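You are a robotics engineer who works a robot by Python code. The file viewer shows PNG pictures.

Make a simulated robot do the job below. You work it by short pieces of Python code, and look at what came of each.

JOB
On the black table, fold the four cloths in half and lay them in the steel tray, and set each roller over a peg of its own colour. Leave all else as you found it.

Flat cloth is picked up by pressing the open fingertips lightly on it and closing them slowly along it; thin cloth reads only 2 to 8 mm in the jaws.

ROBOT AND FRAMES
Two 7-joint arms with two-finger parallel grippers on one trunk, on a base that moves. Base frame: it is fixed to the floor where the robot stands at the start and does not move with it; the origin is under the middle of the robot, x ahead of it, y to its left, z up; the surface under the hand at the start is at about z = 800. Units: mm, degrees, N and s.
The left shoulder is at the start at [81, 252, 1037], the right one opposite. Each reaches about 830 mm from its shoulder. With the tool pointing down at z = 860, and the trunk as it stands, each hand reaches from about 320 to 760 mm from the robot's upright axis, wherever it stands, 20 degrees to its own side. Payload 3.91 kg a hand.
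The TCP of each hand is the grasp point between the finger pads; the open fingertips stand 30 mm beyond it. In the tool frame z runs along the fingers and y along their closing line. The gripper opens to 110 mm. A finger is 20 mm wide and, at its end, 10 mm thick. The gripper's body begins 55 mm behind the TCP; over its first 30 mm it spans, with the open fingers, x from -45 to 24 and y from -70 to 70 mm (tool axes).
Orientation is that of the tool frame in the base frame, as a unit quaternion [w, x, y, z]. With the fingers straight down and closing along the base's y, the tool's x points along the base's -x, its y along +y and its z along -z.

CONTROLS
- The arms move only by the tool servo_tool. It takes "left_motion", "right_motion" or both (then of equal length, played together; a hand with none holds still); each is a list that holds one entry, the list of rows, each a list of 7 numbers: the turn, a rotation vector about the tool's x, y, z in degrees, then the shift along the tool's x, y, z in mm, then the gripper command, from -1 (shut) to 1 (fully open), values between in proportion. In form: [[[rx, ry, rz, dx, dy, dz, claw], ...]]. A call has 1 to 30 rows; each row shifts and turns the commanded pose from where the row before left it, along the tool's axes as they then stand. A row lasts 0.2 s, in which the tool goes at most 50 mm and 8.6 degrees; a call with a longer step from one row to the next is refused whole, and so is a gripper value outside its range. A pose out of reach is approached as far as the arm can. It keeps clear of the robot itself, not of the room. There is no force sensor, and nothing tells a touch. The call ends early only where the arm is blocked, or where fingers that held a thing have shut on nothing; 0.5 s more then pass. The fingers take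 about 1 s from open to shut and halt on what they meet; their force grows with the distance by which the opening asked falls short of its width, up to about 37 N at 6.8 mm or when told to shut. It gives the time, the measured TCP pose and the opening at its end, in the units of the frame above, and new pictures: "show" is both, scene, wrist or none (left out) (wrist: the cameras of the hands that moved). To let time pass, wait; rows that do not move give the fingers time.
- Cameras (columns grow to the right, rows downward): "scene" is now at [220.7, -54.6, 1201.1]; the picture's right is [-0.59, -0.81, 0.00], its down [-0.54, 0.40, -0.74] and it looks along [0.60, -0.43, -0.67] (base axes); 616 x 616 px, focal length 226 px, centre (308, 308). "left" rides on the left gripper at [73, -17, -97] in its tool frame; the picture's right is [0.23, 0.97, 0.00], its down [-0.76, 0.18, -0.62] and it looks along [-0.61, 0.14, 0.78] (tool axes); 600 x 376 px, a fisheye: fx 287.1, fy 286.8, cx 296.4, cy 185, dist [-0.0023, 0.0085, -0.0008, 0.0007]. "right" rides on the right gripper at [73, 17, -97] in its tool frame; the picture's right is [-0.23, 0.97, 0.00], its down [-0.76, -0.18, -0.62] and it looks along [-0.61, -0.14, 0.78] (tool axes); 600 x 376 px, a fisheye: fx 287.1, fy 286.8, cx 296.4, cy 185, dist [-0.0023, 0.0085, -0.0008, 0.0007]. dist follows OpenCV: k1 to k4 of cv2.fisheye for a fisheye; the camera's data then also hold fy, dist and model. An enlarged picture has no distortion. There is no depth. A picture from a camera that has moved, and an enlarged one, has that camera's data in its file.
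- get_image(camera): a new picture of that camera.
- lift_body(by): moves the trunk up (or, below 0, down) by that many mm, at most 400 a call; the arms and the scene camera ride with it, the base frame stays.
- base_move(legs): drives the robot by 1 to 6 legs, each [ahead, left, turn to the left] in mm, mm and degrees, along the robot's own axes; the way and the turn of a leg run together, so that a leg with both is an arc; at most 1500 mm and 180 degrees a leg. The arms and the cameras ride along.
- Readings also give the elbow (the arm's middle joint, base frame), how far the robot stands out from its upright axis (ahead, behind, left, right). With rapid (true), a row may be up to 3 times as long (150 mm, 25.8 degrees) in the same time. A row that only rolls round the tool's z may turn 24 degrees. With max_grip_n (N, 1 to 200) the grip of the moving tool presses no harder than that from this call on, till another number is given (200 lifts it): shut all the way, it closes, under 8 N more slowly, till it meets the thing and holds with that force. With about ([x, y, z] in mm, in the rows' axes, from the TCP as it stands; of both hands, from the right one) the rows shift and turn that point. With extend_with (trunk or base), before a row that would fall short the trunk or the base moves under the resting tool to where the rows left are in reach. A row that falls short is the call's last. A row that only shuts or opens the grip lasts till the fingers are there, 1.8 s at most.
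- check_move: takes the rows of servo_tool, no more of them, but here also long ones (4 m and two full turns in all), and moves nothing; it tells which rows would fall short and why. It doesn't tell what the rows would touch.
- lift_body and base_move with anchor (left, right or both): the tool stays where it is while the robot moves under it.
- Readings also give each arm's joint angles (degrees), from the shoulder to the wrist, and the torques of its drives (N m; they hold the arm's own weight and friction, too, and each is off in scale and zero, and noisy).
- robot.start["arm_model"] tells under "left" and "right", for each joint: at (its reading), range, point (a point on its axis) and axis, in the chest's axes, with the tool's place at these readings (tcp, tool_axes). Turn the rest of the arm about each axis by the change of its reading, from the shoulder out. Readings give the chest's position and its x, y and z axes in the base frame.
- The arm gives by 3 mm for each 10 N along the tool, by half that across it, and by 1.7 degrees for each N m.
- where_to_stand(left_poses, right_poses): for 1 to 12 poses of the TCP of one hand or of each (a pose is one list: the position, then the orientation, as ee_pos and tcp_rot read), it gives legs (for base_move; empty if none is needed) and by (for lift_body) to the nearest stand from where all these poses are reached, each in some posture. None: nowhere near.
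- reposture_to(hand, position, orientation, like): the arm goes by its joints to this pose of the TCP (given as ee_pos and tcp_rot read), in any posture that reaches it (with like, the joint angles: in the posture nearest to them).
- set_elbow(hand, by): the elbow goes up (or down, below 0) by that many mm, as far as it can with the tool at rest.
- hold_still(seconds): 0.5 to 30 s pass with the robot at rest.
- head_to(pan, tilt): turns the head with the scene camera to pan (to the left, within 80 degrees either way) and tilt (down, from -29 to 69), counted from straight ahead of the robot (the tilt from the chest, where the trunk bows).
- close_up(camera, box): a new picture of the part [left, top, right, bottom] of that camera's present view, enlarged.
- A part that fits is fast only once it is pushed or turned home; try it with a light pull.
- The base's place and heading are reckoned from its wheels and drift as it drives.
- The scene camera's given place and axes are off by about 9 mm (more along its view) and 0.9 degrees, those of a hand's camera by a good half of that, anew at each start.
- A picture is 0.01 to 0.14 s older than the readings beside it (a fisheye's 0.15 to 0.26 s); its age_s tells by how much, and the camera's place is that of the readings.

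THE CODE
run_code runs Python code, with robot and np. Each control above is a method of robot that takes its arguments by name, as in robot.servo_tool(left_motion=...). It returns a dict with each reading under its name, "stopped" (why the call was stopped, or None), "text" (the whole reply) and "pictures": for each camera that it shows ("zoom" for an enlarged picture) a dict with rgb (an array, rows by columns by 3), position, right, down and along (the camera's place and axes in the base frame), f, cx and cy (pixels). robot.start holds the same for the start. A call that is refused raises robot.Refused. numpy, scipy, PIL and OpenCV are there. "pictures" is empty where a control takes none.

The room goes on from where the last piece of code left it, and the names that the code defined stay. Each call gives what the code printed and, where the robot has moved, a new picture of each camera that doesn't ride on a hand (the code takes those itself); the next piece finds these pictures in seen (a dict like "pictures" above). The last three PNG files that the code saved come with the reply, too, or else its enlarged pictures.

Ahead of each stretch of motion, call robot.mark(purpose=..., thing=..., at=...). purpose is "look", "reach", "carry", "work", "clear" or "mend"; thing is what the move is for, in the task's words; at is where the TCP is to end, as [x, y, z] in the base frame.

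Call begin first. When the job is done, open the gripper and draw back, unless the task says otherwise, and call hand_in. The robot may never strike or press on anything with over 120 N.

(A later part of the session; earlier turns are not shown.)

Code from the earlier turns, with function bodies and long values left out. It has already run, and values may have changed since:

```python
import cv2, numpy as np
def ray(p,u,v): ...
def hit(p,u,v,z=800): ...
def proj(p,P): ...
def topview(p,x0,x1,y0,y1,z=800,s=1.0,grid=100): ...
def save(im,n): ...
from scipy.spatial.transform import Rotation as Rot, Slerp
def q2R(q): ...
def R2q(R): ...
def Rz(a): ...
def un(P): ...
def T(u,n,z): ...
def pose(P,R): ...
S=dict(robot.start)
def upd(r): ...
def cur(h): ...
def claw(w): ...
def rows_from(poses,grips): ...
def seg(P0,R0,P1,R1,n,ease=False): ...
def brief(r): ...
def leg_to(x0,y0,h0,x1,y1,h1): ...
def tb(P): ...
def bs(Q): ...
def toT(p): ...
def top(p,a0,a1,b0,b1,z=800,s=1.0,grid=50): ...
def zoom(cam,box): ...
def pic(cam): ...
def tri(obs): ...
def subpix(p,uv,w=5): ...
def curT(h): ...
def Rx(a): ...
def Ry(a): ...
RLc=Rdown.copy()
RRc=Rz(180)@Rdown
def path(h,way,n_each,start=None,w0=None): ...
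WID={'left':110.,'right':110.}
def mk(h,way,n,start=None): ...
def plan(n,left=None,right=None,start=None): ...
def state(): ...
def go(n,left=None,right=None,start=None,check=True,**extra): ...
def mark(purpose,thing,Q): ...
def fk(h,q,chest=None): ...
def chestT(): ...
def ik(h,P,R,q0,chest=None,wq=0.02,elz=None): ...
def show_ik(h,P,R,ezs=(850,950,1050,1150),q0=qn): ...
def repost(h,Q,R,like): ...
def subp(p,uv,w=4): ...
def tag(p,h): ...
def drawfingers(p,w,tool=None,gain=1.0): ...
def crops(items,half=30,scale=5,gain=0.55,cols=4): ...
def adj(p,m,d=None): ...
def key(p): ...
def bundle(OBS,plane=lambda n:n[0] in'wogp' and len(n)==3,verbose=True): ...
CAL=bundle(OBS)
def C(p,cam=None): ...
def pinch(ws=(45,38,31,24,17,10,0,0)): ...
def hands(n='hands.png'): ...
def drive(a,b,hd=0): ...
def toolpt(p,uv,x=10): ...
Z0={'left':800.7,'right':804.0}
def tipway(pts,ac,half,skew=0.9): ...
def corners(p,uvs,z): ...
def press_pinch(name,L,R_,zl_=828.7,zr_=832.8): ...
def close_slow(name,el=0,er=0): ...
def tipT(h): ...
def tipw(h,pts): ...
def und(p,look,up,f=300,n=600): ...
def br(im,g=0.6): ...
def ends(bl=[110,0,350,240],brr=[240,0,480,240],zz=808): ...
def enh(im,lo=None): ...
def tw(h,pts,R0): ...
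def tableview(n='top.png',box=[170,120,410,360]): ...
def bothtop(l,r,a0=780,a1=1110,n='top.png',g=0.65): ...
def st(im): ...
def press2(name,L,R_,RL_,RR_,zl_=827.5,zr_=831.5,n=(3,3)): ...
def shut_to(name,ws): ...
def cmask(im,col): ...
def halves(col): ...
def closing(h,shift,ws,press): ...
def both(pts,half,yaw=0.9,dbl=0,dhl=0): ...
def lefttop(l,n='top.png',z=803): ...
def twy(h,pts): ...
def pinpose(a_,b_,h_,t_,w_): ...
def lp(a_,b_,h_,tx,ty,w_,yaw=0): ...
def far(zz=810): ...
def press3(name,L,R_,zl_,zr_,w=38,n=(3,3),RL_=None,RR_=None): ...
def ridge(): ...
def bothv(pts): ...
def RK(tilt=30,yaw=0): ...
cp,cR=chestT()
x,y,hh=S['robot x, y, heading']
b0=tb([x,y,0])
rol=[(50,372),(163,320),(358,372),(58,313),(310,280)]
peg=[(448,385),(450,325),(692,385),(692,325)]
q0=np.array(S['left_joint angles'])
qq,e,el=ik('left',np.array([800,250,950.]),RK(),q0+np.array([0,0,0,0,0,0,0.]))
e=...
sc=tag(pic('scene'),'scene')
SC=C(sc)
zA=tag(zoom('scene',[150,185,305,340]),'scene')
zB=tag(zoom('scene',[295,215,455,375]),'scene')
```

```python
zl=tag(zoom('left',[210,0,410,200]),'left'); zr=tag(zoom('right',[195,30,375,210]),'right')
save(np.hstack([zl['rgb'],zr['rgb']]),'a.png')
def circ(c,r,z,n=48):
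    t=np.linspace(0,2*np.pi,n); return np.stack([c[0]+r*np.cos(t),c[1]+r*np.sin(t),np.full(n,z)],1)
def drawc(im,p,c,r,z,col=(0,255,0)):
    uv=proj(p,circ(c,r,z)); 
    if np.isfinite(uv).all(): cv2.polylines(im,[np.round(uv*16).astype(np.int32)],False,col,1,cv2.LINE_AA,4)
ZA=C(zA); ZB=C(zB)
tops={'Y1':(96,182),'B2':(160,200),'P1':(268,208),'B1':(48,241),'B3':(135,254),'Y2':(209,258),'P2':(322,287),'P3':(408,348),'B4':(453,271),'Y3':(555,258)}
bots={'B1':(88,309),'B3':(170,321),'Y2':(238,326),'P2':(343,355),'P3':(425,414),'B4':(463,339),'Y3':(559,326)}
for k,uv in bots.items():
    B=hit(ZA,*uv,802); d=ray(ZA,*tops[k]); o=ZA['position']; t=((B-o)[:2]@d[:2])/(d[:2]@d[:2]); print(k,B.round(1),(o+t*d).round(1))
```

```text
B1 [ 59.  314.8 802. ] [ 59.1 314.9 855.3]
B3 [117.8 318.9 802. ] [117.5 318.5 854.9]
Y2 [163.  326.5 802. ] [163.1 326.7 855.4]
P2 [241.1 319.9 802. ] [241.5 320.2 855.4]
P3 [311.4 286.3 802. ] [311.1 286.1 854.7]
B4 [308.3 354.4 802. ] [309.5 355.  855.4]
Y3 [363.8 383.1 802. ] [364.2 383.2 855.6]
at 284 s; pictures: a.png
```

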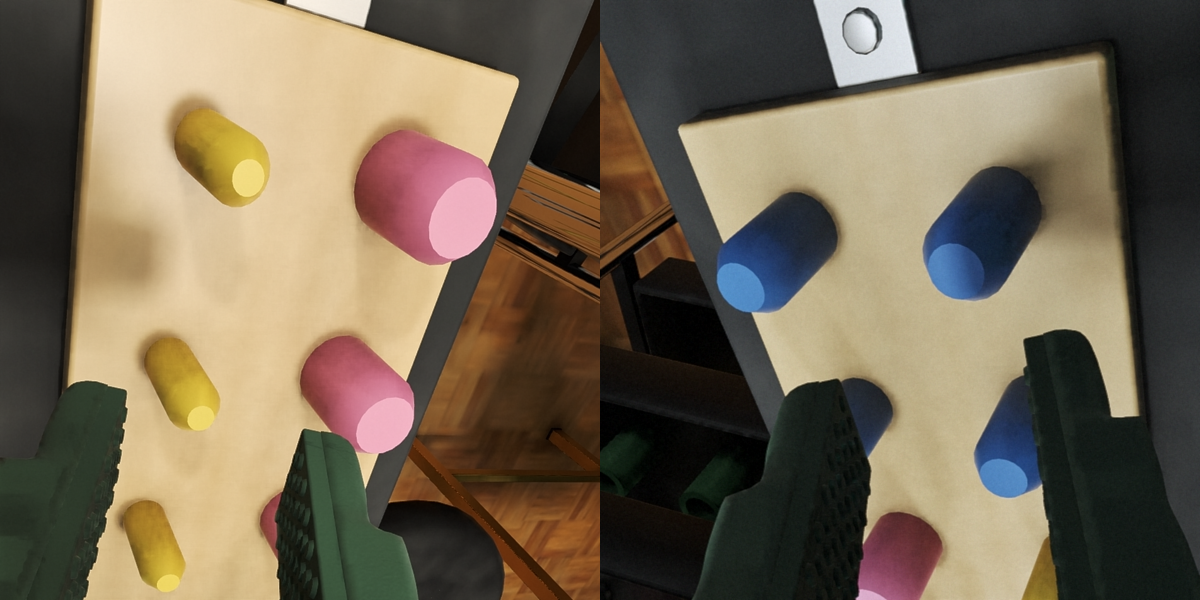

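```python
ZL,ZR=C(zl),C(zr)
for nm,obs in {'y1':[(ZL,(248,178)),(ZB,(93,236))],'y2':[(ZL,(201,418)),(ZB,(197,255))],'y3':[(ZL,(168,583)),(ZB,(306,274))],
  'bn2':[(ZR,(357,271)),(ZB,(537,315))],'bf2':[(ZR,(141,287)),(ZB,(527,239))],'bn1':[(ZR,(403,478)),(ZB,(419,294))]}.items():
    X,e=tri(obs); print(nm,X.round(1),e)
zt=846
for nm,uv in {'y1':(93,236),'y2':(197,255),'y3':(306,274),'bn1':(419,294),'bn2':(537,315),'p3':(314,204),'bf1':(418,220),'bf2':(527,239)}.items(): print(nm,'scene',hit(ZB,*uv,zt).round(1))
for nm,uv in {'y1':(248,178),'y2':(201,418),'y3':(168,583),'p1':(463,218),'p2':(385,425)}.items(): print(nm,'left',hit(ZL,*uv,zt).round(1))
for k,uv in tops.items(): print(k,hit(ZA,*uv,855.2).round(1))
save(np.hstack([top(ZL,420,540,300,420,z=846,s=0.2,grid=10),top(ZL,420,540,300,420,z=813,s=0.2,grid=10)]),'top.png')
save(top(ZA,20,400,250,410,z=855.2,s=0.33,grid=20),'b.png')
```

```text
y1 [452.1 319.9 848.5] [0.7, 0.7]
y2 [512.3 322.  847.6] [0.2, 0.2]
y3 [572.9 323.5 847.8] [0.0, 0.0]
bn2 [694.2 322.9 848.4] [1.9, 1.9]
bf2 [693.2 385.  847.3] [1.2, 1.2]
bn1 [633.4 321.6 848.7] [1.7, 1.7]
y1 scene [452.2 323.1 846. ]
y2 scene [512.4 323.9 846. ]
y3 scene [573.2 325.4 846. ]
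bn1 scene [633.9 326.7 846. ]
bn2 scene [695.  327.9 846. ]
p3 scene [572.8 385.8 846. ]
bf1 scene [633.  388.1 846. ]
bf2 scene [693.8 388.5 846. ]
y1 left [451.9 320.5 846. ]
y2 left [513.  322.5 846. ]
y3 left [574.5 324.2 846. ]
p1 left [449.9 381.6 846. ]
p2 left [511.1 383.5 846. ]
Y1 [ 47.3 378.5 855.2]
B2 [ 99.6 372.  855.2]
P1 [170.9 383.  855.2]
B1 [ 58.9 315.  855.2]
B3 [117.8 318.2 855.2]
Y2 [163.  326.8 855.2]
P2 [241.4 320.4 855.2]
P3 [311.4 285.6 855.2]
B4 [309.4 355.2 855.2]
Y3 [364.  383.7 855.2]
at 284 s; pictures: top.png, b.png
```

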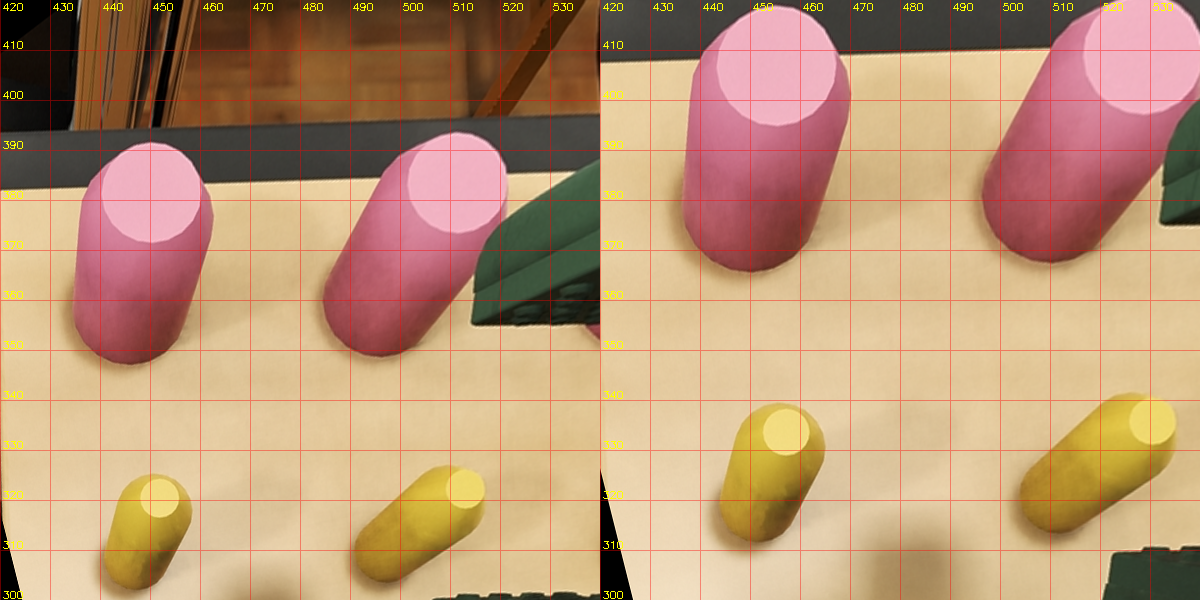

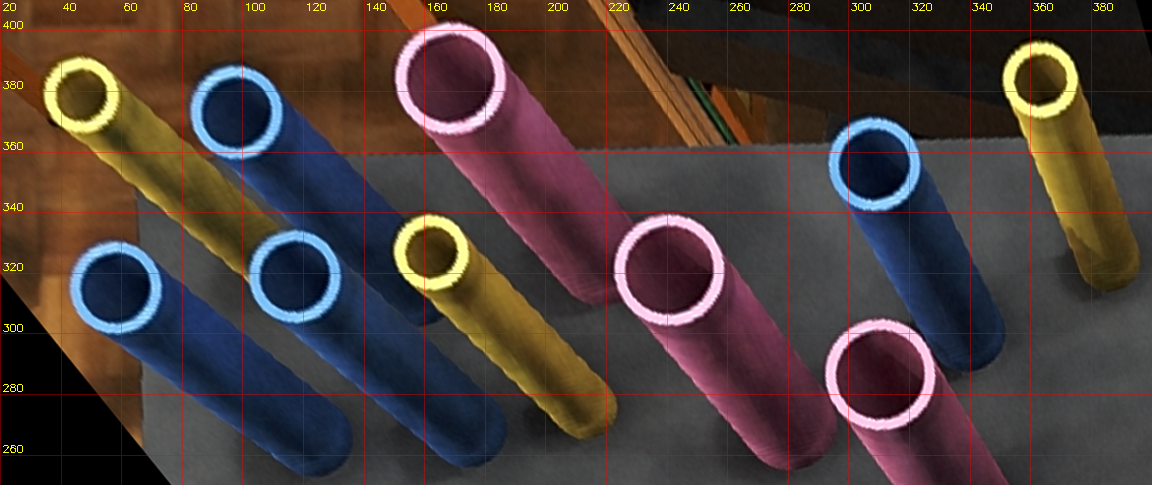

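```python
OD={'P':36,'B':30,'Y':24}; NAME={'P':'pink roller','B':'blue roller','Y':'yellow roller'}
ROL={k:hit(ZA,*uv,855.2)[:2] for k,uv in tops.items()}
PEG={'y1':(451.9,320),'y2':(512.3,322),'y3':(573,323.5),'p1':(449.7,380.5),'p2':(510.4,382.4),'p3':(571,384),'bn1':(633.5,325),'bn2':(694,326.5),'bf1':(632,385.5),'bf2':(692.5,387)}
PEG={k:np.array(v,float) for k,v in PEG.items()}
def KP(ab,hG,yaw,w,tilt=30):
    R=RK(tilt,yaw); return (np.array([ab[0],ab[1],Z0['left']+hG])-16*R[:,2],R,w)
def Gpt():
    P,R=curT('left'); return P+16*R[:,2]
def findc(p,c0,z,radii,signs,span=10,s=0.1):
    """centre of concentric circles (known radii) in the view rectified at height z; signs: +1 brighter outside"""
    m=max(radii)+span+3
    im=top(p,c0[0]-m,c0[0]+m,c0[1]-m,c0[1]+m,z=z,s=s,grid=0); g=cv2.GaussianBlur(np.log(im.astype(np.float32).mean(2)+8),(0,0),2)
    t=np.linspace(0,2*np.pi,90,endpoint=False)
    from scipy.ndimage import map_coordinates as mc
    def sc_(c):
        tot=0
        for r,sg in zip(radii,signs):
            v=[mc(g,[(m-(c[...,1:2]-c0[1])-rr*np.sin(t))/s,(m+(c[...,0:1]-c0[0])+rr*np.cos(t))/s],order=1) for rr in(r+0.5,r-0.5)]
            tot=tot+np.clip(sg*(v[0]-v[1]),-0.1,0.25).mean(-1)
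        return tot
    c=np.array(c0,float)
    for sp,st in((span,0.5),(0.6,0.1)):
        d=np.arange(-sp,sp+1e-6,st); Cc=c+np.stack(np.meshgrid(d,d),-1).reshape(-1,2); v=sc_(Cc); c=Cc[v.argmax()]
    im=br(im,0.8).copy()
    for r in radii: cv2.circle(im,(int((m+c[0]-c0[0])/s*16),int((m-c[1]+c0[1])/s*16)),int(r/s*16),(0,255,0),1,cv2.LINE_AA,4)
    return c,float(v.max()),im
def zoomat(P,half=55):
    p=C(tag(pic('left'),'left')); u,v=proj(p,np.array(P,float)); u=np.clip(u,half,600-half); v=np.clip(v,half,376-half)
    return C(tag(zoom('left',[u-half,v-half,u+half,v+half]),'left'))
def seeroller(k,z=854.7):
    c0=ROL[k]; p=zoomat([*c0,z],65); r=OD[k[0]]/2
    c,v,im=findc(p,c0,z,[r,r-3],[-1,1]); print(k,'seen',c.round(1),'guess',np.round(c0,1),'score',round(v,2),'G',Gpt().round(1))
    save(np.hstack([br(p['rgb'],0.8),cv2.resize(im,(600,600))]),'a.png'); return c
mark('reach','pink roller',KP(ROL['P3'],42,5,0)[0])
go([6,7],left=[KP((400,275),125,45,42,tilt=26),KP(ROL['P3'],92,5,48)],right=[((790,215,950),Rx(10)@RRc,30),((880,140,950),RRc,30)],check=True) if False else None
kwl=[((405,268,945),Slerp([0,1],Rot.from_matrix([curT('left')[1],RK(30,5)]))(0.5).as_matrix(),40),KP(ROL['P3'],92,5,48)]
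go([6,7],left=kwl,right=[((790,215,950),Rx(10)@RRc,30),((880,140,950),RRc,30)])
c=seeroller('P3'); save(pic('left')['rgb'],'b.png')
```

```text
left [312.2 277.9 906.6] x [-0.078  0.863  0.5  ] z [-0.043  0.498 -0.866] w 46.4 q [142.9, 50.8, -105.8, 121.4, 70.3, -75.5, -101.5] elb [  49.   40. 1103.]
  right [879.7 139.8 950.1] x [ 1.     0.004 -0.003] z [-0.003  0.004 -1.   ] w 29.8 q [131.6, 74.1, -77.9, 126.3, 103.6, -104.1, -35.6] elb [1105.  -56. 1057.]
  base [ 542.2 -261.6] 0.1 chest [ 542. -195. 1046.] t 286.9 stopped None
P3 seen [309.3 286.3] guess [311.4 285.6] score 0.5 G [311.5 285.9 892.7]
at 287 s; pictures: scene, a.png, b.png
```

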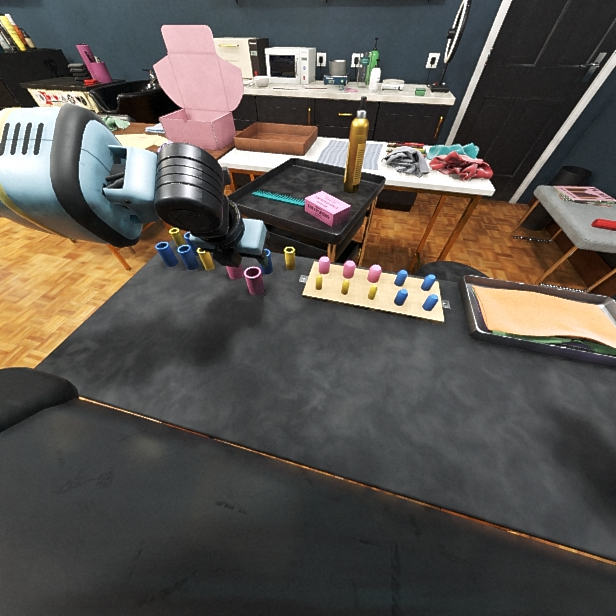

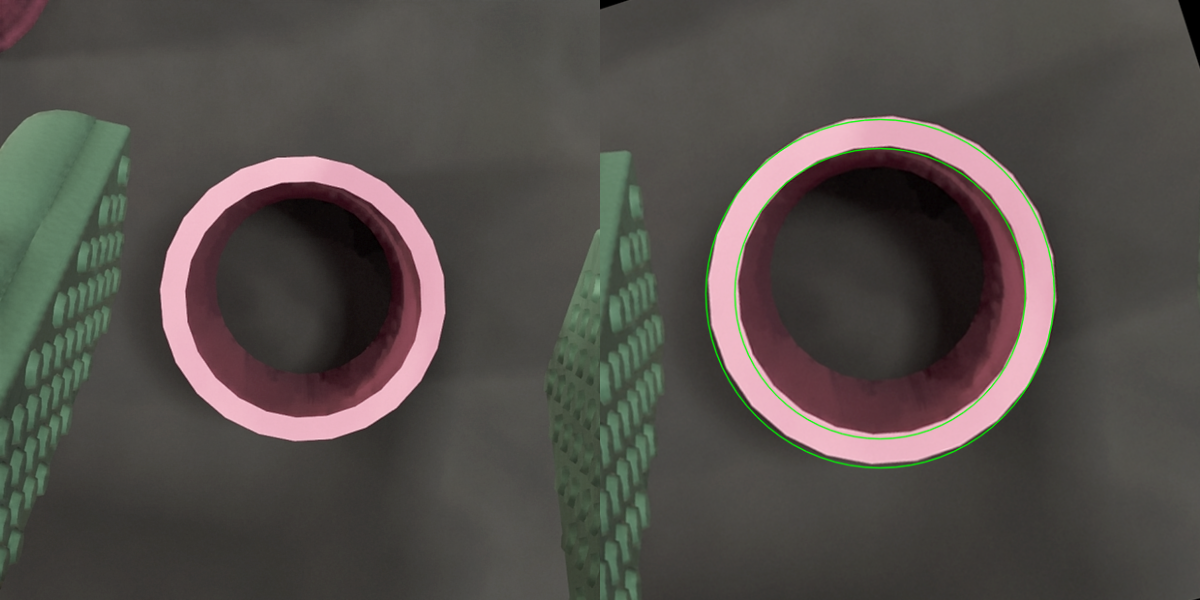

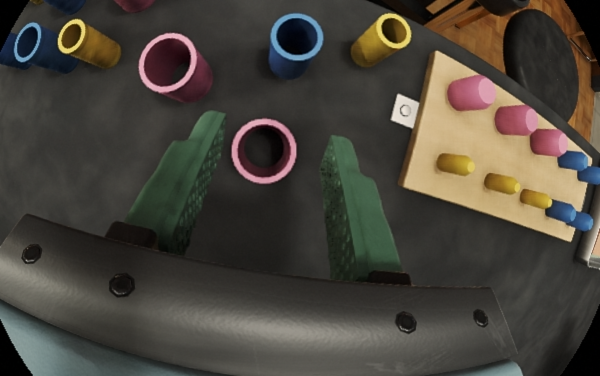

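```python
p=zoomat([*c,854.7],65); print(p['position'].round(1),CAL['m']['left'])
im=br(p['rgb'],0.6).copy()
drawc(im,p,c,17.5,854.7); drawc(im,p,c,14.5,854.7); drawc(im,p,c,14.5,801,(255,255,0))
pf=C(tag(pic('left'),'left')); im2=cv2.resize(br(pf['rgb'],0.8),None,fx=2,fy=2,interpolation=cv2.INTER_CUBIC)
def drawc2(im,p,c,r,z,col=(0,255,0),k=2):
    uv=(proj(p,circ(c,r,z))+0.5)*k-0.5
    if np.isfinite(uv).all(): cv2.polylines(im,[np.round(uv*16).astype(np.int32)],False,col,1,cv2.LINE_AA,4)
for k,v in ROL.items(): drawc2(im2,pf,v,OD[k[0]]/2,854.7); drawc2(im2,pf,v,OD[k[0]]/2,801,(255,255,0))
for k,v in PEG.items(): drawc2(im2,pf,v,{'p':9.7,'b':6.7,'y':3.7}[k[0]],847)
save(im,'a.png'); save(im2,'b.png')
```

```text
[ 306.7  292.  1013.2] [ 9.71851737 -0.94666199 15.67319611  0.35528234  0.23084301  0.01623817]
at 287 s; pictures: a.png, b.png
```

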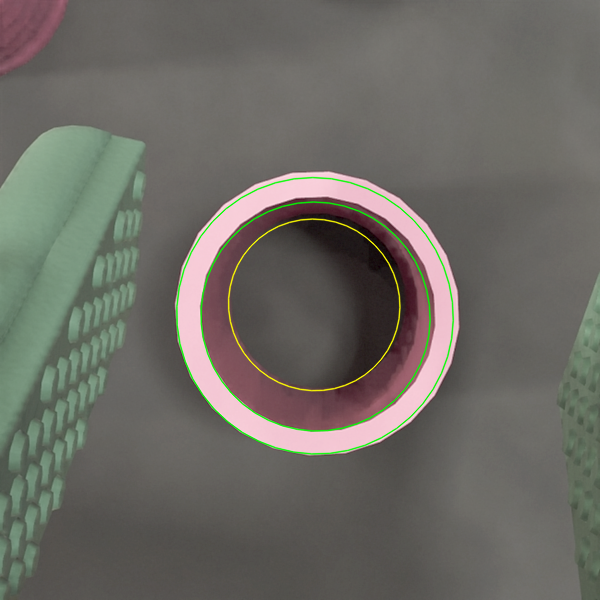

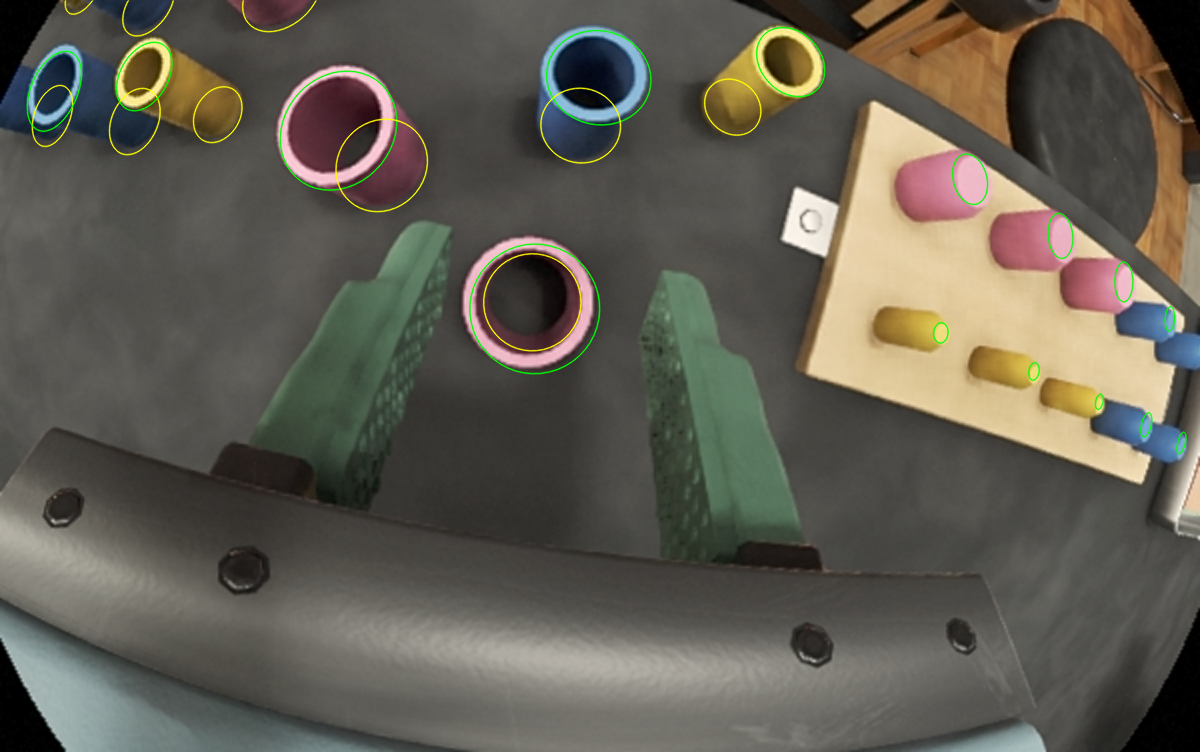

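```python
HG=42
def grasp(k,c,yaw,wopen,hg=HG):
    mark('reach',NAME[k[0]],KP(c,hg,yaw,0)[0])
    if go([2,2],left=[KP(c,hg+26,yaw,wopen),KP(c,hg,yaw,wopen)]) is None: return False
    upd(robot.servo_tool(left_motion=[[[0,0,0,0,0,0,-1]]],max_grip_n=10)); WID['left']=0
    print('grip',S['left_width'],S['stopped'],'G',Gpt().round(1))
    return OD[k[0]]-4.5<S['left_width']<OD[k[0]]+1.5
def carry(k,pk,y0,y1,hg=HG):
    c=Gpt()[:2]; q=PEG[pk]; d=q-c; L=np.linalg.norm(d); u=d/L
    mark('carry',NAME[k[0]],KP(q,hg+12,y1,0)[0])
    n=max(2,int(np.ceil((L-110)/42)))
    return go([2,2,n,3,2],left=[KP(c,hg+42,y0,0),KP(c+30*u,hg+76,y0+(y1-y0)*30/L,0),KP(q-80*u,hg+80,y1+(y0-y1)*80/L,0),KP(q-8*u,hg+74,y1,0),KP(q,hg+56,y1,0)])
def seepeg(k,pk,hg=HG):
    G=Gpt(); zt=G[2]+(54-hg); r=OD[k[0]]/2
    p=zoomat([G[0],G[1],zt],70)
    c,v,im=findc(p,G[:2],zt,[r,r-3],[-1,1],span=6)
    rf={'P':9.7,'B':6.7,'Y':3.7}[k[0]]
    q,v2,im2=findc(p,c,847,[rf],[-1],span=7)
    o=br(p['rgb'],0.7).copy(); drawc(o,p,c,r,zt); drawc(o,p,c,r-3,zt); drawc(o,p,c,r-3,zt-54,(255,255,0)); drawc(o,p,q,rf,847,(0,255,255))
    save(np.hstack([br(p['rgb'],0.7),o]),'a.png')
    print('G',G.round(1),'roller',c.round(1),round(v,2),'peg',q.round(1),round(v2,2),'guess',PEG[pk],'shift',(q-c).round(1)); return q-c
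c=np.array([309.4,286.6])
if grasp('P3',c,5,48):
    carry('P3','p3',5,-15); dd=seepeg('P3','p3'); save(pic('left')['rgb'],'b.png')
```

```text
left [310.  278.5 856.5] x [-0.076  0.863  0.5  ] z [-0.043  0.498 -0.866] w 46.4 q [137.0, 50.9, -108.1, 121.6, 62.8, -72.3, -98.7] elb [  48.   47. 1078.]
  right [879.6 140.2 950.1] x [ 1.     0.004 -0.003] z [-0.003  0.004 -1.   ] w 29.8 q [131.6, 74.0, -77.9, 126.2, 103.6, -104.1, -35.6] elb [1105.  -56. 1057.]
  base [ 542.2 -261.6] 0.1 chest [ 542. -194. 1046.] t 288.2 stopped None
grip 35.2 None G [309.3 286.4 842.5]
  left [409.6 315.8 936.3] x [0.048 0.866 0.498] z [ 0.026  0.497 -0.867] w 19.8 q [142.7, 34.4, -101.9, 108.6, 75.7, -74.4, -106.4] elb [ 124.   96. 1124.]
  right [879.2 139.9 950.3] x [ 1.     0.004 -0.001] z [-0.001  0.004 -1.   ] w 29.8 q [131.5, 74.0, -78.0, 126.3, 103.4, -104.0, -35.6] elb [1104.  -55. 1058.]
  base [ 542.1 -261.7] 0.2 chest [ 542. -195. 1047.] t 291.2 stopped stopped in row 7 (left hand): the held thing left the tool; the commanded pose is now the measured one
G [410.  323.7 922.4] roller [408.1 327. ] 0.08 peg [408.3 332.5] 0.05 guess [571. 384.] shift [0.2 5.5]
at 292 s; pictures: scene, a.png, b.png
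```

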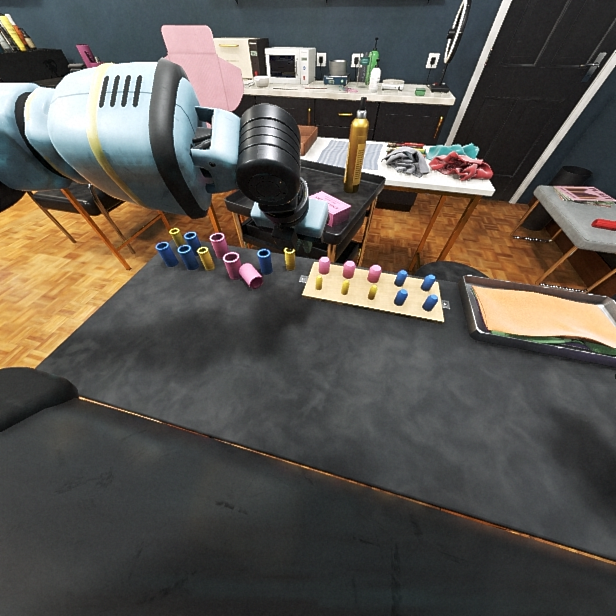

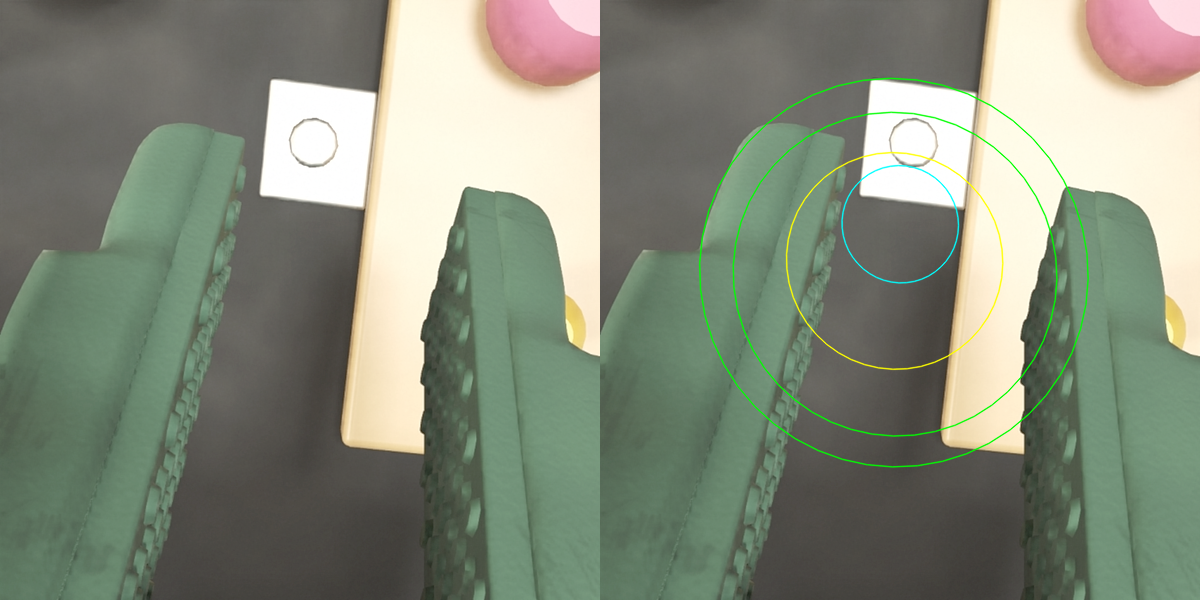

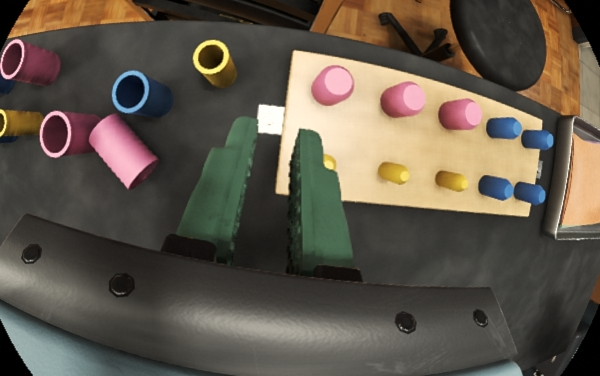

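```python
zA2=tag(zoom('scene',[195,220,305,330]),'scene'); zl=tag(zoom('left',[20,50,200,230]),'left')
save(np.hstack([br(zA2['rgb'],0.7)[:600,:600],br(zl['rgb'],0.7)]),'a.png')
save(np.hstack([top(C(zA2),200,380,230,390,z=820,s=0.3,grid=20),top(C(zl),200,380,230,390,z=819,s=0.3,grid=20)]),'top.png')
print(S['text'] if False else '', S['left_width'])
```

```text
19.8
at 292 s; pictures: a.png, top.png
```

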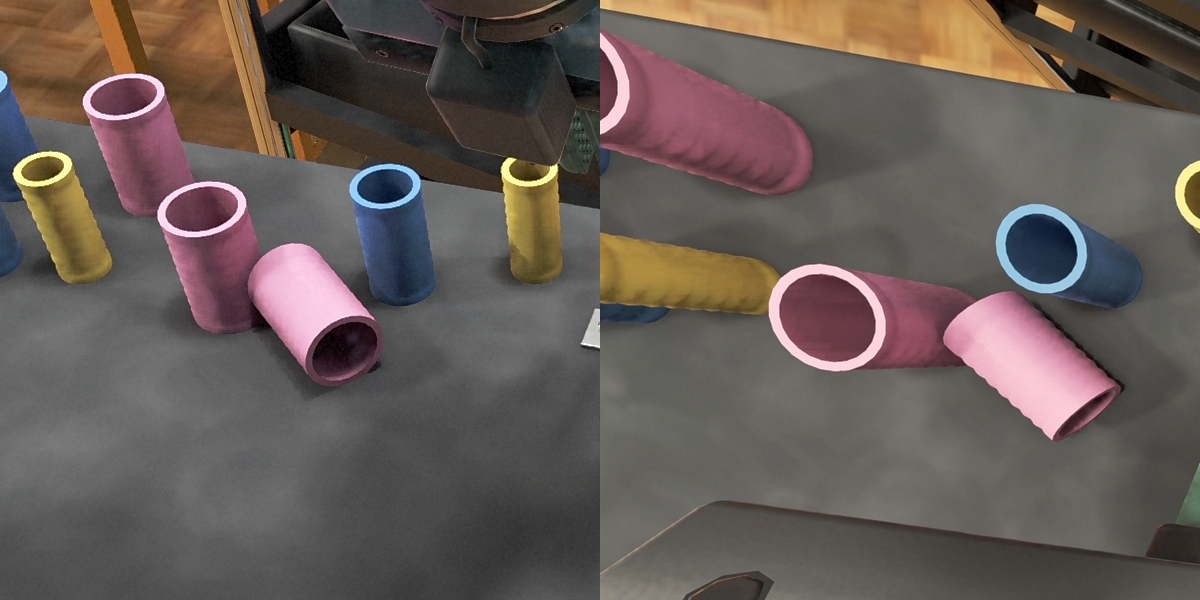

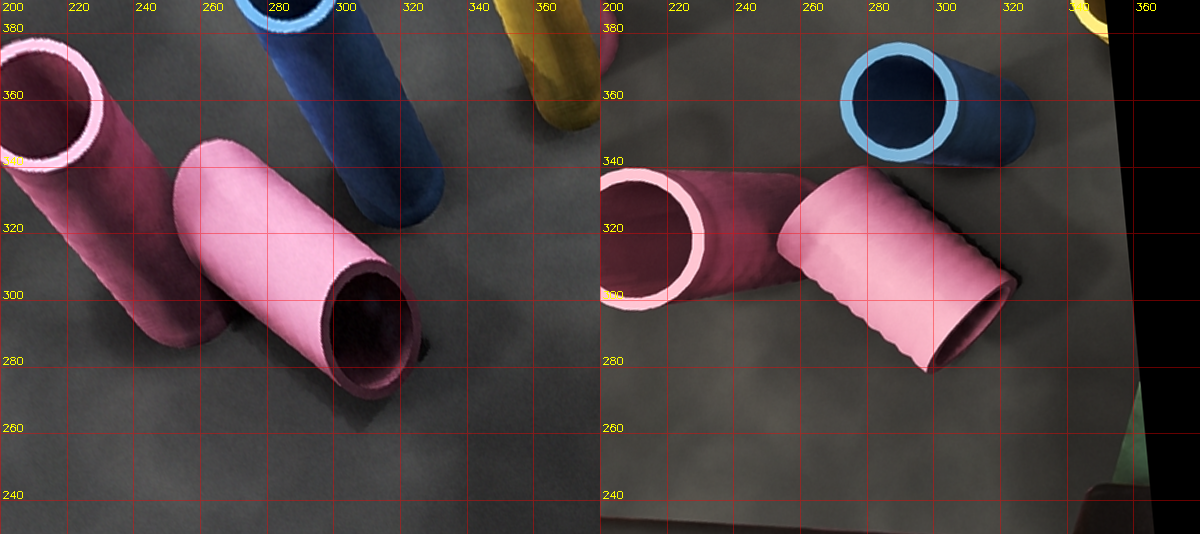

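```python
WID['left']=0
kw=plan([2,2],left=[KP((309,286),84,5,0),KP((337,296),118,3,0)],start={'left':KP((309,286),42,5,0)[:2]}); print(np.array(kw['left_motion'][0]).round(2))
WID['left']=20
ZA2=C(zA2); ZL=C(zl)
for nm,uvs,uvl in(('P2',(202,208),(227,318)),('B4',(385,186),(441,249))):
    print(nm,hit(ZA2,*uvs,855.2).round(1),hit(ZL,*uvl,854.7).round(1),ROL[nm].round(1))
print(S['left_joint torques'])
```

```text
[[  0.     0.     0.    11.03   0.   -19.1   -1.  ]
 [  0.     0.     0.     9.97   0.   -17.27  -1.  ]
 [ -0.5    0.     0.87  11.01   8.9  -14.37  -1.  ]
 [ -0.5    0.     0.87  12.8   19.49 -11.14  -1.  ]]
P2 [240.7 321.1 855.2] [241.3 320.4 854.7] [241.4 320.4]
B4 [308.3 355.4 855.2] [308.2 354.9 854.7] [309.4 355.2]
[16.54, -0.44, 8.23, -1.73, -0.67, 0.26, 0.26]
at 292 s; pictures: none, as the robot has not moved
```

```python
GD=8; HG=38
def KP(ab,hG,yaw,w,tilt=30):
    R=RK(tilt,yaw); return (np.array([ab[0],ab[1],Z0['left']+hG])-GD*R[:,2],R,w)
def Gpt():
    P,R=curT('left'); return P+GD*R[:,2]
ROL['B4']=np.array([308.2,355.0])
mark('reach','blue roller',KP(ROL['B4'],HG,-10,0)[0])
go([2,3],left=[KP((355,342),118,-7,32),KP(ROL['B4'],92,-10,42)])
c=seeroller('B4'); save(pic('left')['rgb'],'b.png')
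```

```text
left [307.9 350.8 899.7] x [0.151 0.853 0.5  ] z [ 0.084  0.493 -0.866] w 41.9 q [138.9, 48.1, -104.6, 104.9, 75.6, -64.1, -128.9] elb [  59.   56. 1090.]
  right [879.7 140.1 950.2] x [ 1.     0.004 -0.003] z [-0.003  0.004 -1.   ] w 29.8 q [131.7, 74.0, -77.9, 126.2, 103.7, -104.2, -35.5] elb [1104.  -55. 1057.]
  base [ 542.2 -261.6] 0.1 chest [ 542. -194. 1045.] t 293.5 stopped None
B4 seen [307.3 354.4] guess [308.2 355. ] score 0.5 G [308.6 354.7 892.8]
at 294 s; pictures: scene, a.png, b.png
```

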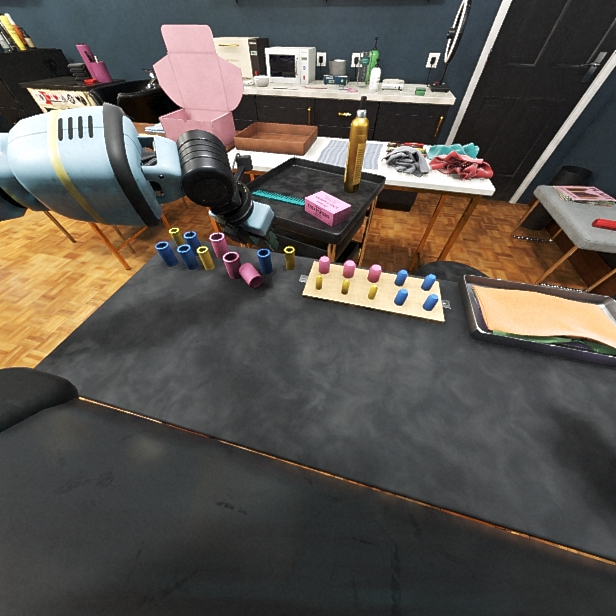

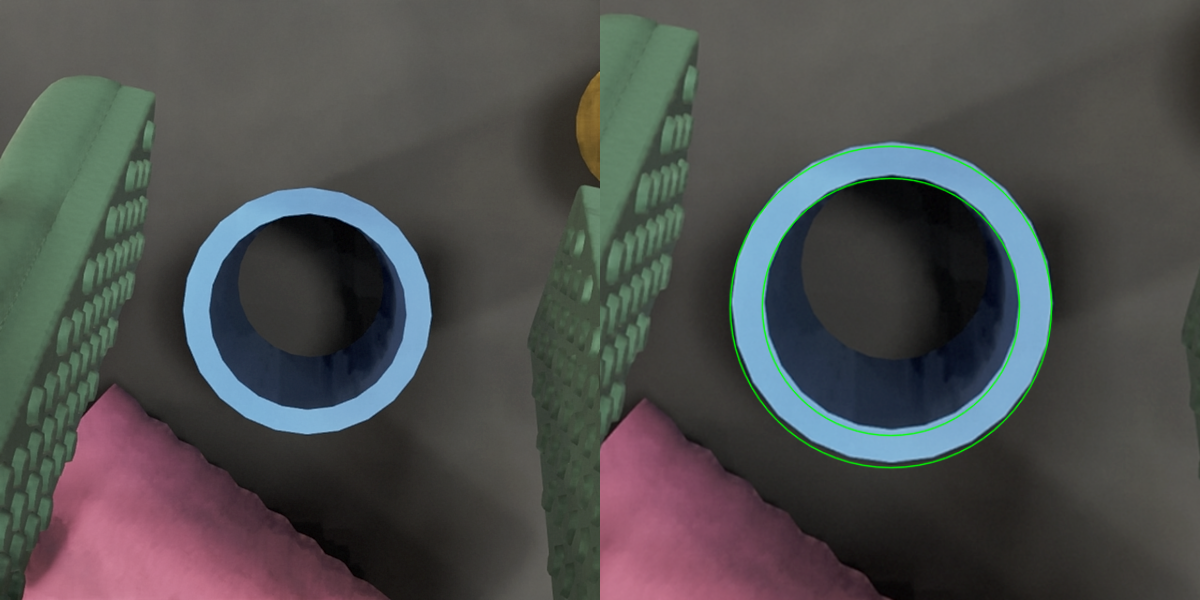

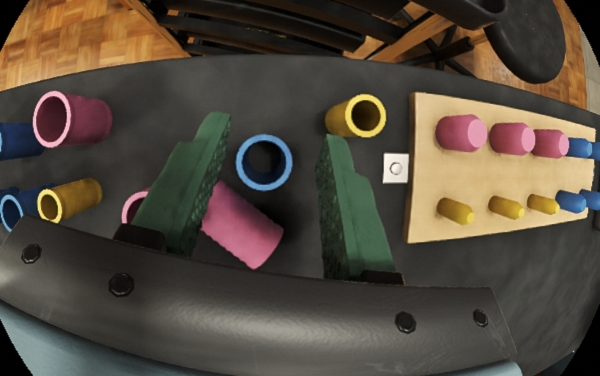

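```python
c=c+[0,0.3]
go([2,2],left=[KP(c,HG+28,-10,42),KP(c,HG,-10,42)])
p0=zoomat([*c,854.7],80)
r=upd(robot.servo_tool(left_motion=[[[0,0,0,0,0,0,-1]]],max_grip_n=15)); WID['left']=0; print(S['left_width'],S['t'],S['stopped'])
p1=zoomat([*c,854.7],80); print(robot.get_image(camera='left').get('left_width'))
save(br(np.hstack([p0['rgb'],p1['rgb']]),0.7),'a.png')
zs=tag(zoom('scene',[215,205,315,305]),'scene'); save(br(zs['rgb'],0.6),'b.png'); print(r['text'])
```

```text
left [306.5 351.2 845. ] x [0.147 0.853 0.501] z [ 0.089  0.493 -0.865] w 41.9 q [132.9, 48.3, -106.1, 104.9, 69.1, -59.5, -126.0] elb [  59.   60. 1064.]
  right [879.5 140.2 950.1] x [ 1.     0.004 -0.002] z [-0.002  0.002 -1.   ] w 29.8 q [131.7, 74.0, -77.9, 126.2, 103.6, -104.2, -35.5] elb [1104.  -55. 1057.]
  base [ 542.2 -261.6] 0.1 chest [ 542. -194. 1045.] t 294.7 stopped None
28.5 295.9 None
None
t: 295.9
left_ee_pos: [695.3, -354.1, 845.2]
left_tcp_rot: [-0.122, 0.85, 0.459, 0.229]
left_width: 28.5
left_joint angles: [132.9, 48.3, -106.1, 105.0, 69.1, -59.5, -126.0]
left_joint torques: [16.57, -0.62, 8.9, -0.65, -0.45, 0.41, 0.24]
left_elbow: [352.0, -522.9, 1064.0]
right_ee_pos: [1137.3, -775.3, 950.1]
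right_tcp_rot: [-0.001, 0.98, -0.201, -0.001]
right_width: 29.8
right_joint angles: [131.7, 74.0, -77.9, 126.2, 103.6, -104.2, -35.5]
right_joint torques: [8.77, -0.05, 7.62, -1.8, -0.03, -0.15, -0.04]
right_elbow: [1265.9, -1043.9, 1056.9]
left joints allow a turn about the tool's z of: [50.0, -310.0]
trunk travel left (down, up): [-297.0, 218.0]
robot x, y, heading: [668.0, -1010.0, 66.7]
stands out: [640.0, 320.0, 550.0, 630.0]
chest position: [694.6, -948.4, 1045.4]
chest axes: [[0.3238, 0.7646, -0.5573], [-0.9208, 0.39, 0.0], [0.2173, 0.5132, 0.8303]]
head pan, tilt: [14.9, 51.9]
at 296 s; pictures: scene, a.png, b.png
```

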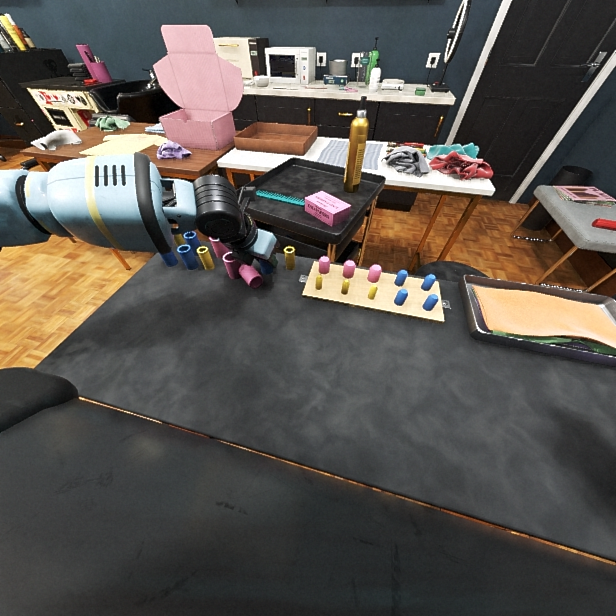

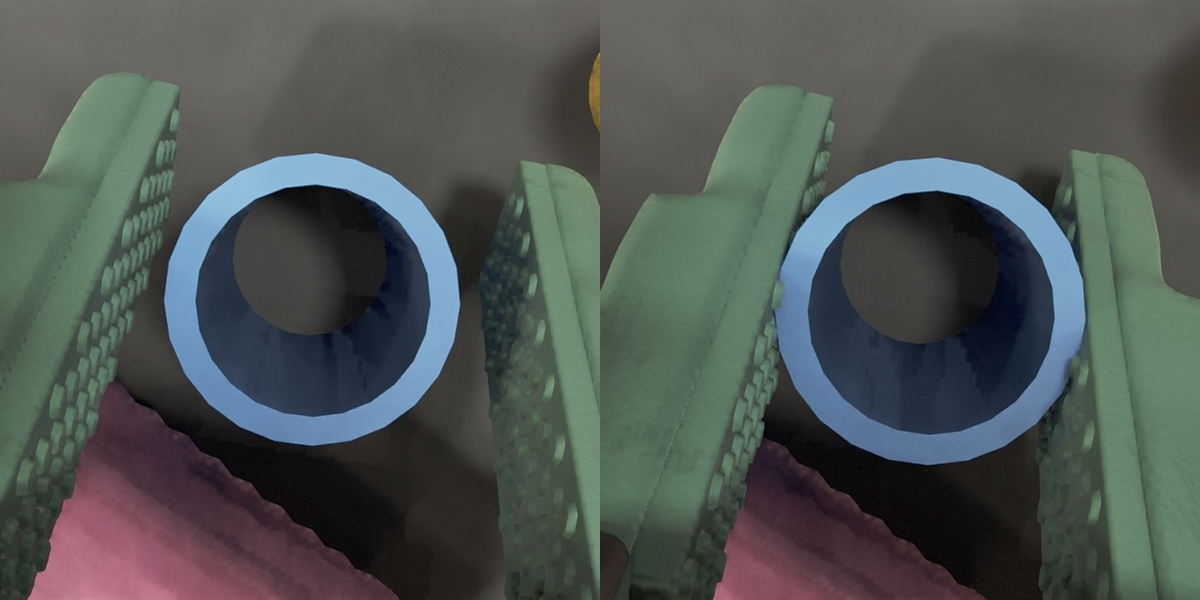

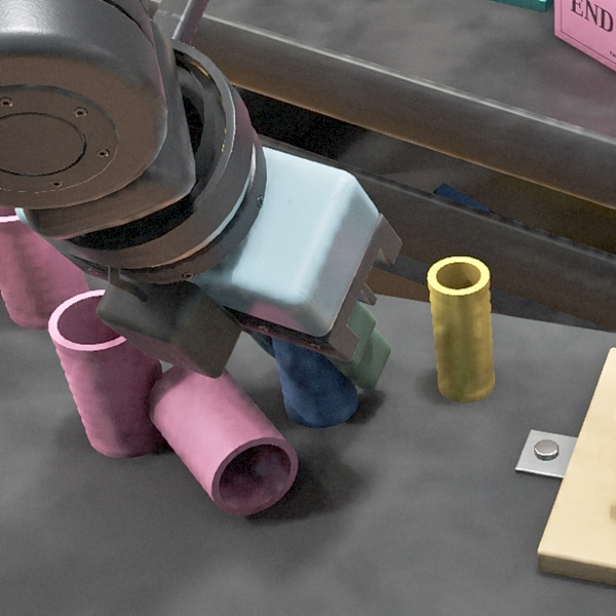

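```python
def ringfit(p,c0,z0,R0):
    """3D centre of a level ring of outer radius R0: fit centre and apparent radius at plane z0"""
    from scipy.ndimage import map_coordinates as mc
    s=0.1; m=R0+12
    im=top(p,c0[0]-m,c0[0]+m,c0[1]-m,c0[1]+m,z=z0,s=s,grid=0); g=cv2.GaussianBlur(np.log(im.astype(np.float32).mean(2)+8),(0,0),1.5)
    t=np.linspace(0,2*np.pi,120,endpoint=False)
    def sc_(X):
        tot=0
        for r,sg in((R0,-1),(R0-3,1)):
            v=[mc(g,[(m-(X[:,1:2]-c0[1])-(r*X[:,2:3]+d)*np.sin(t))/s,(m+(X[:,0:1]-c0[0])+(r*X[:,2:3]+d)*np.cos(t))/s],order=1) for d in(0.25,-0.25)]
            tot=tot+np.clip(sg*(v[0]-v[1]),-0.1,0.6).mean(-1)
        return tot
    X=np.array([c0[0],c0[1],1.0])
    for sp,st,ks,kt in((6,0.4,0.2,0.02),(0.5,0.1,0.025,0.003)):
        d=np.arange(-sp,sp+1e-6,st); k=np.arange(-ks,ks+1e-6,kt)
        XX=X+np.stack(np.meshgrid(d,d,k),-1).reshape(-1,3); v=sc_(XX); X=XX[v.argmax()]
    o=p['position']; Q=o+(np.array([X[0],X[1],z0])-o)/X[2]
    return Q,float(v.max())
print(ringfit(p0,c,854.7,15)); print(ringfit(p1,c,854.7,15))
p2=zoomat([*c,854.7],80); print(ringfit(p2,c,854.7,15))
r=robot.get_image(camera='left'); print(r['text'][:300])
```

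```text
(array([307.22158442, 354.57411024, 849.28153113]), 1.2000000476837158)
(array([309.09193297, 354.12442052, 854.89364392]), 1.1640233993530273)
(array([309.09193297, 354.12442052, 854.89364392]), 1.1635675430297852)
taken
at 296 s; pictures: 644_zoom.png
```

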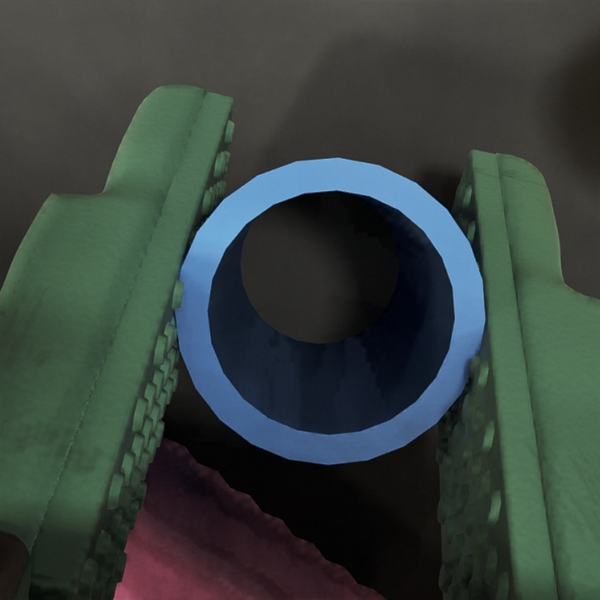

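```python
import time
def inhand(k,save_=True):
    time.sleep(0.3)
    G=Gpt(); zt=G[2]+(54-HG); p=zoomat([G[0],G[1],zt],80); Q,v=ringfit(p,G[:2],zt,OD[k[0]]/2)
    P,R=curT('left'); print('w',S['left_width'],'ring',Q.round(1),'in tool',(R.T@(Q-P)).round(1),round(v,2),'age',p.get('age_s'))
    return p,Q
pa,Q=inhand('B4')
mark('carry','blue roller',KP(PEG['bf2'],HG+12,-25,0)[0])
go([3],left=[KP(Gpt()[:2],HG+18,-10,0)])
pb,Q=inhand('B4'); save(br(np.hstack([pa['rgb'],pb['rgb']]),0.7),'a.png')
```

```text
w 28.5 ring [309.  354.1 855.2] in tool [ 7.9  1.8 -7. ] 1.16 age 0.242
  left [306.8 351.2 863.7] x [0.16  0.852 0.499] z [ 0.088  0.491 -0.867] w 28.5 q [134.5, 48.4, -105.0, 105.0, 71.4, -61.4, -127.9] elb [  58.   59. 1071.]
  right [879.6 140.1 950.1] x [ 1.     0.004 -0.002] z [-0.002  0.002 -1.   ] w 29.8 q [131.7, 74.0, -77.9, 126.2, 103.6, -104.2, -35.5] elb [1104.  -55. 1057.]
  base [ 542.2 -261.6] 0.1 chest [ 542. -195. 1045.] t 297.0 stopped None
w 28.5 ring [309.3 354.2 873.7] in tool [ 7.9  1.9 -7. ] 1.16 age 0.23
at 297 s; pictures: scene, a.png
```

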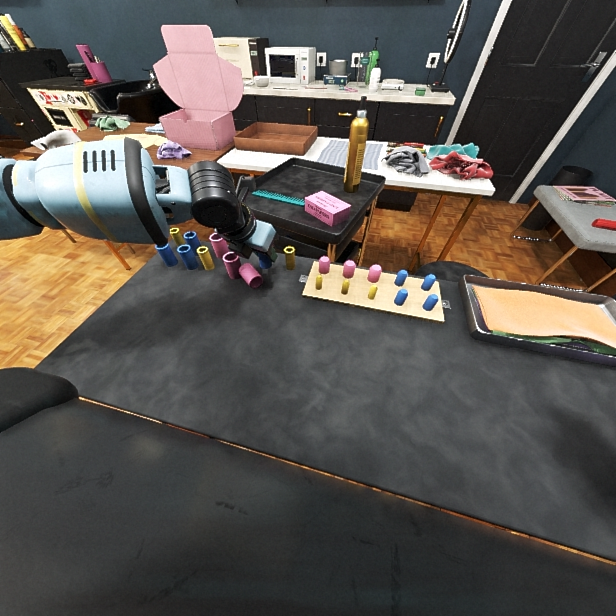

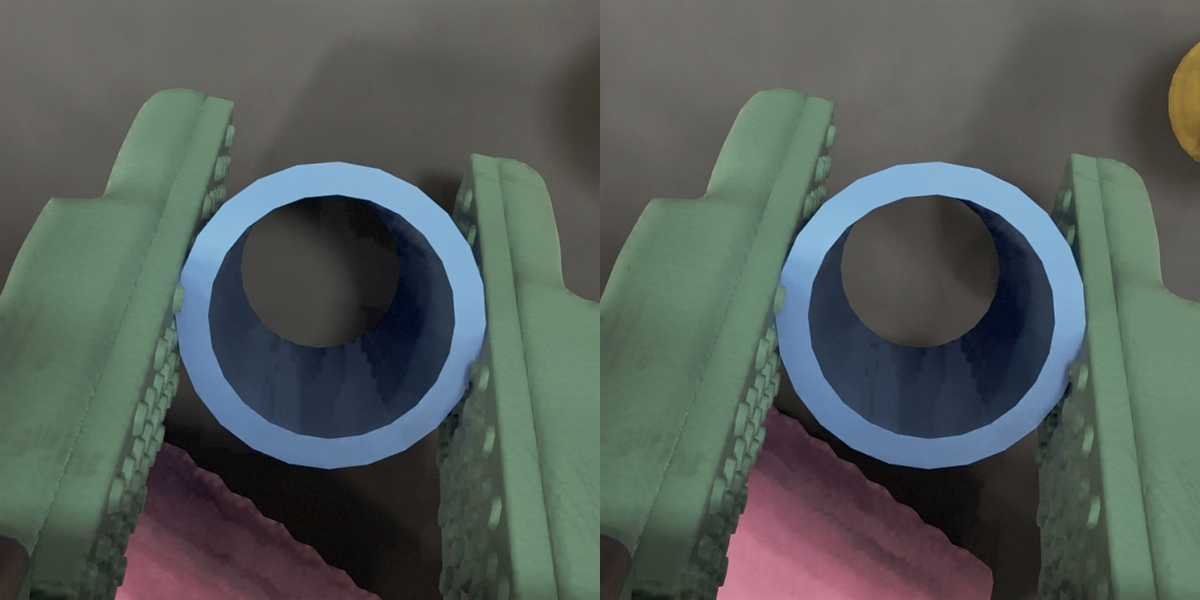

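```python
def yv(yaw): return np.array([np.cos(np.radians(yaw)),np.sin(np.radians(yaw))])
OFFY=1.9
def carry(k,pk,y0,y1,hg=None):
    hg=hg or HG
    c=Gpt()[:2]; q=PEG[pk]-OFFY*yv(y1); d=q-c; L=np.linalg.norm(d); u=d/L
    mark('carry',NAME[k[0]],KP(q,hg+12,y1,0)[0])
    way=[KP(c,hg+50,y0,0),KP(c+18*u,hg+76,y0+(y1-y0)*18/L,0)]; n=[3 if Gpt()[2]<Z0['left']+hg+10 else 2,2]
    if L>170:
        way.append(KP(q-70*u,hg+80,y1+(y0-y1)*70/L,0)); n.append(max(2,int(np.ceil((L-88)/40))))
    way+=[KP(q-8*u,hg+74,y1,0),KP(q,hg+56,y1,0)]; n+=[3 if L>170 else max(3,int(np.ceil((L-26)/30))),2]
    return go(n,left=way)
def seepeg(k,pk,hg=None):
    hg=hg or HG; time.sleep(0.3)
    G=Gpt(); zt=G[2]+(54-hg); r=OD[k[0]]/2
    p=zoomat([G[0],G[1],zt],80)
    Q,v=ringfit(p,G[:2],zt,r); c=Q[:2]; zt=Q[2]
    rf={'P':9.7,'B':6.7,'Y':3.7}[k[0]]
    q,v2,im2=findc(p,c,847,[rf],[-1],span=7)
    o=br(p['rgb'],0.6).copy(); drawc(o,p,c,r,zt); drawc(o,p,c,r-3,zt); drawc(o,p,c,r-3,zt-54,(255,255,0)); drawc(o,p,q,rf,847,(0,255,255))
    save(np.hstack([br(p['rgb'],0.6),o]),'a.png'); P,R=curT('left')
    print('w',S['left_width'],'G',G.round(1),'roller',Q.round(1),round(v,2),'in tool',(R.T@(Q-P)).round(1),'peg',q.round(1),round(v2,2),'guess',PEG[pk],'shift',(q-c).round(1)); return q-c,Q
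r=carry('B4','bf2',-10,-25)
if r and not r['stopped']: dd,Q=seepeg('B4','bf2')
save(pic('left')['rgb'],'b.png')
```

```text
left [689.  385.9 902.8] x [0.357 0.789 0.5  ] z [ 0.209  0.455 -0.866] w 28.5 q [123.9, -12.3, -83.3, 52.5, 66.5, -72.4, -138.1] elb [ 387.  140. 1041.]
  right [879.6 140.1 950.1] x [ 1.     0.004 -0.002] z [-0.002  0.002 -1.   ] w 29.8 q [131.9, 74.0, -78.7, 126.3, 103.4, -103.7, -35.6] elb [1105.  -56. 1059.]
  base [ 542.2 -261.6] 0.1 chest [ 542. -195. 1047.] t 301.6 stopped None
w 28.5 G [690.6 389.6 895.9] roller [692.5 388.7 912.9] 0.65 in tool [ 8.5  2.1 -6.8] peg [691.6 384.7] 0.14 guess [692.5 387. ] shift [-0.9 -4. ]
at 302 s; pictures: scene, a.png, b.png
```

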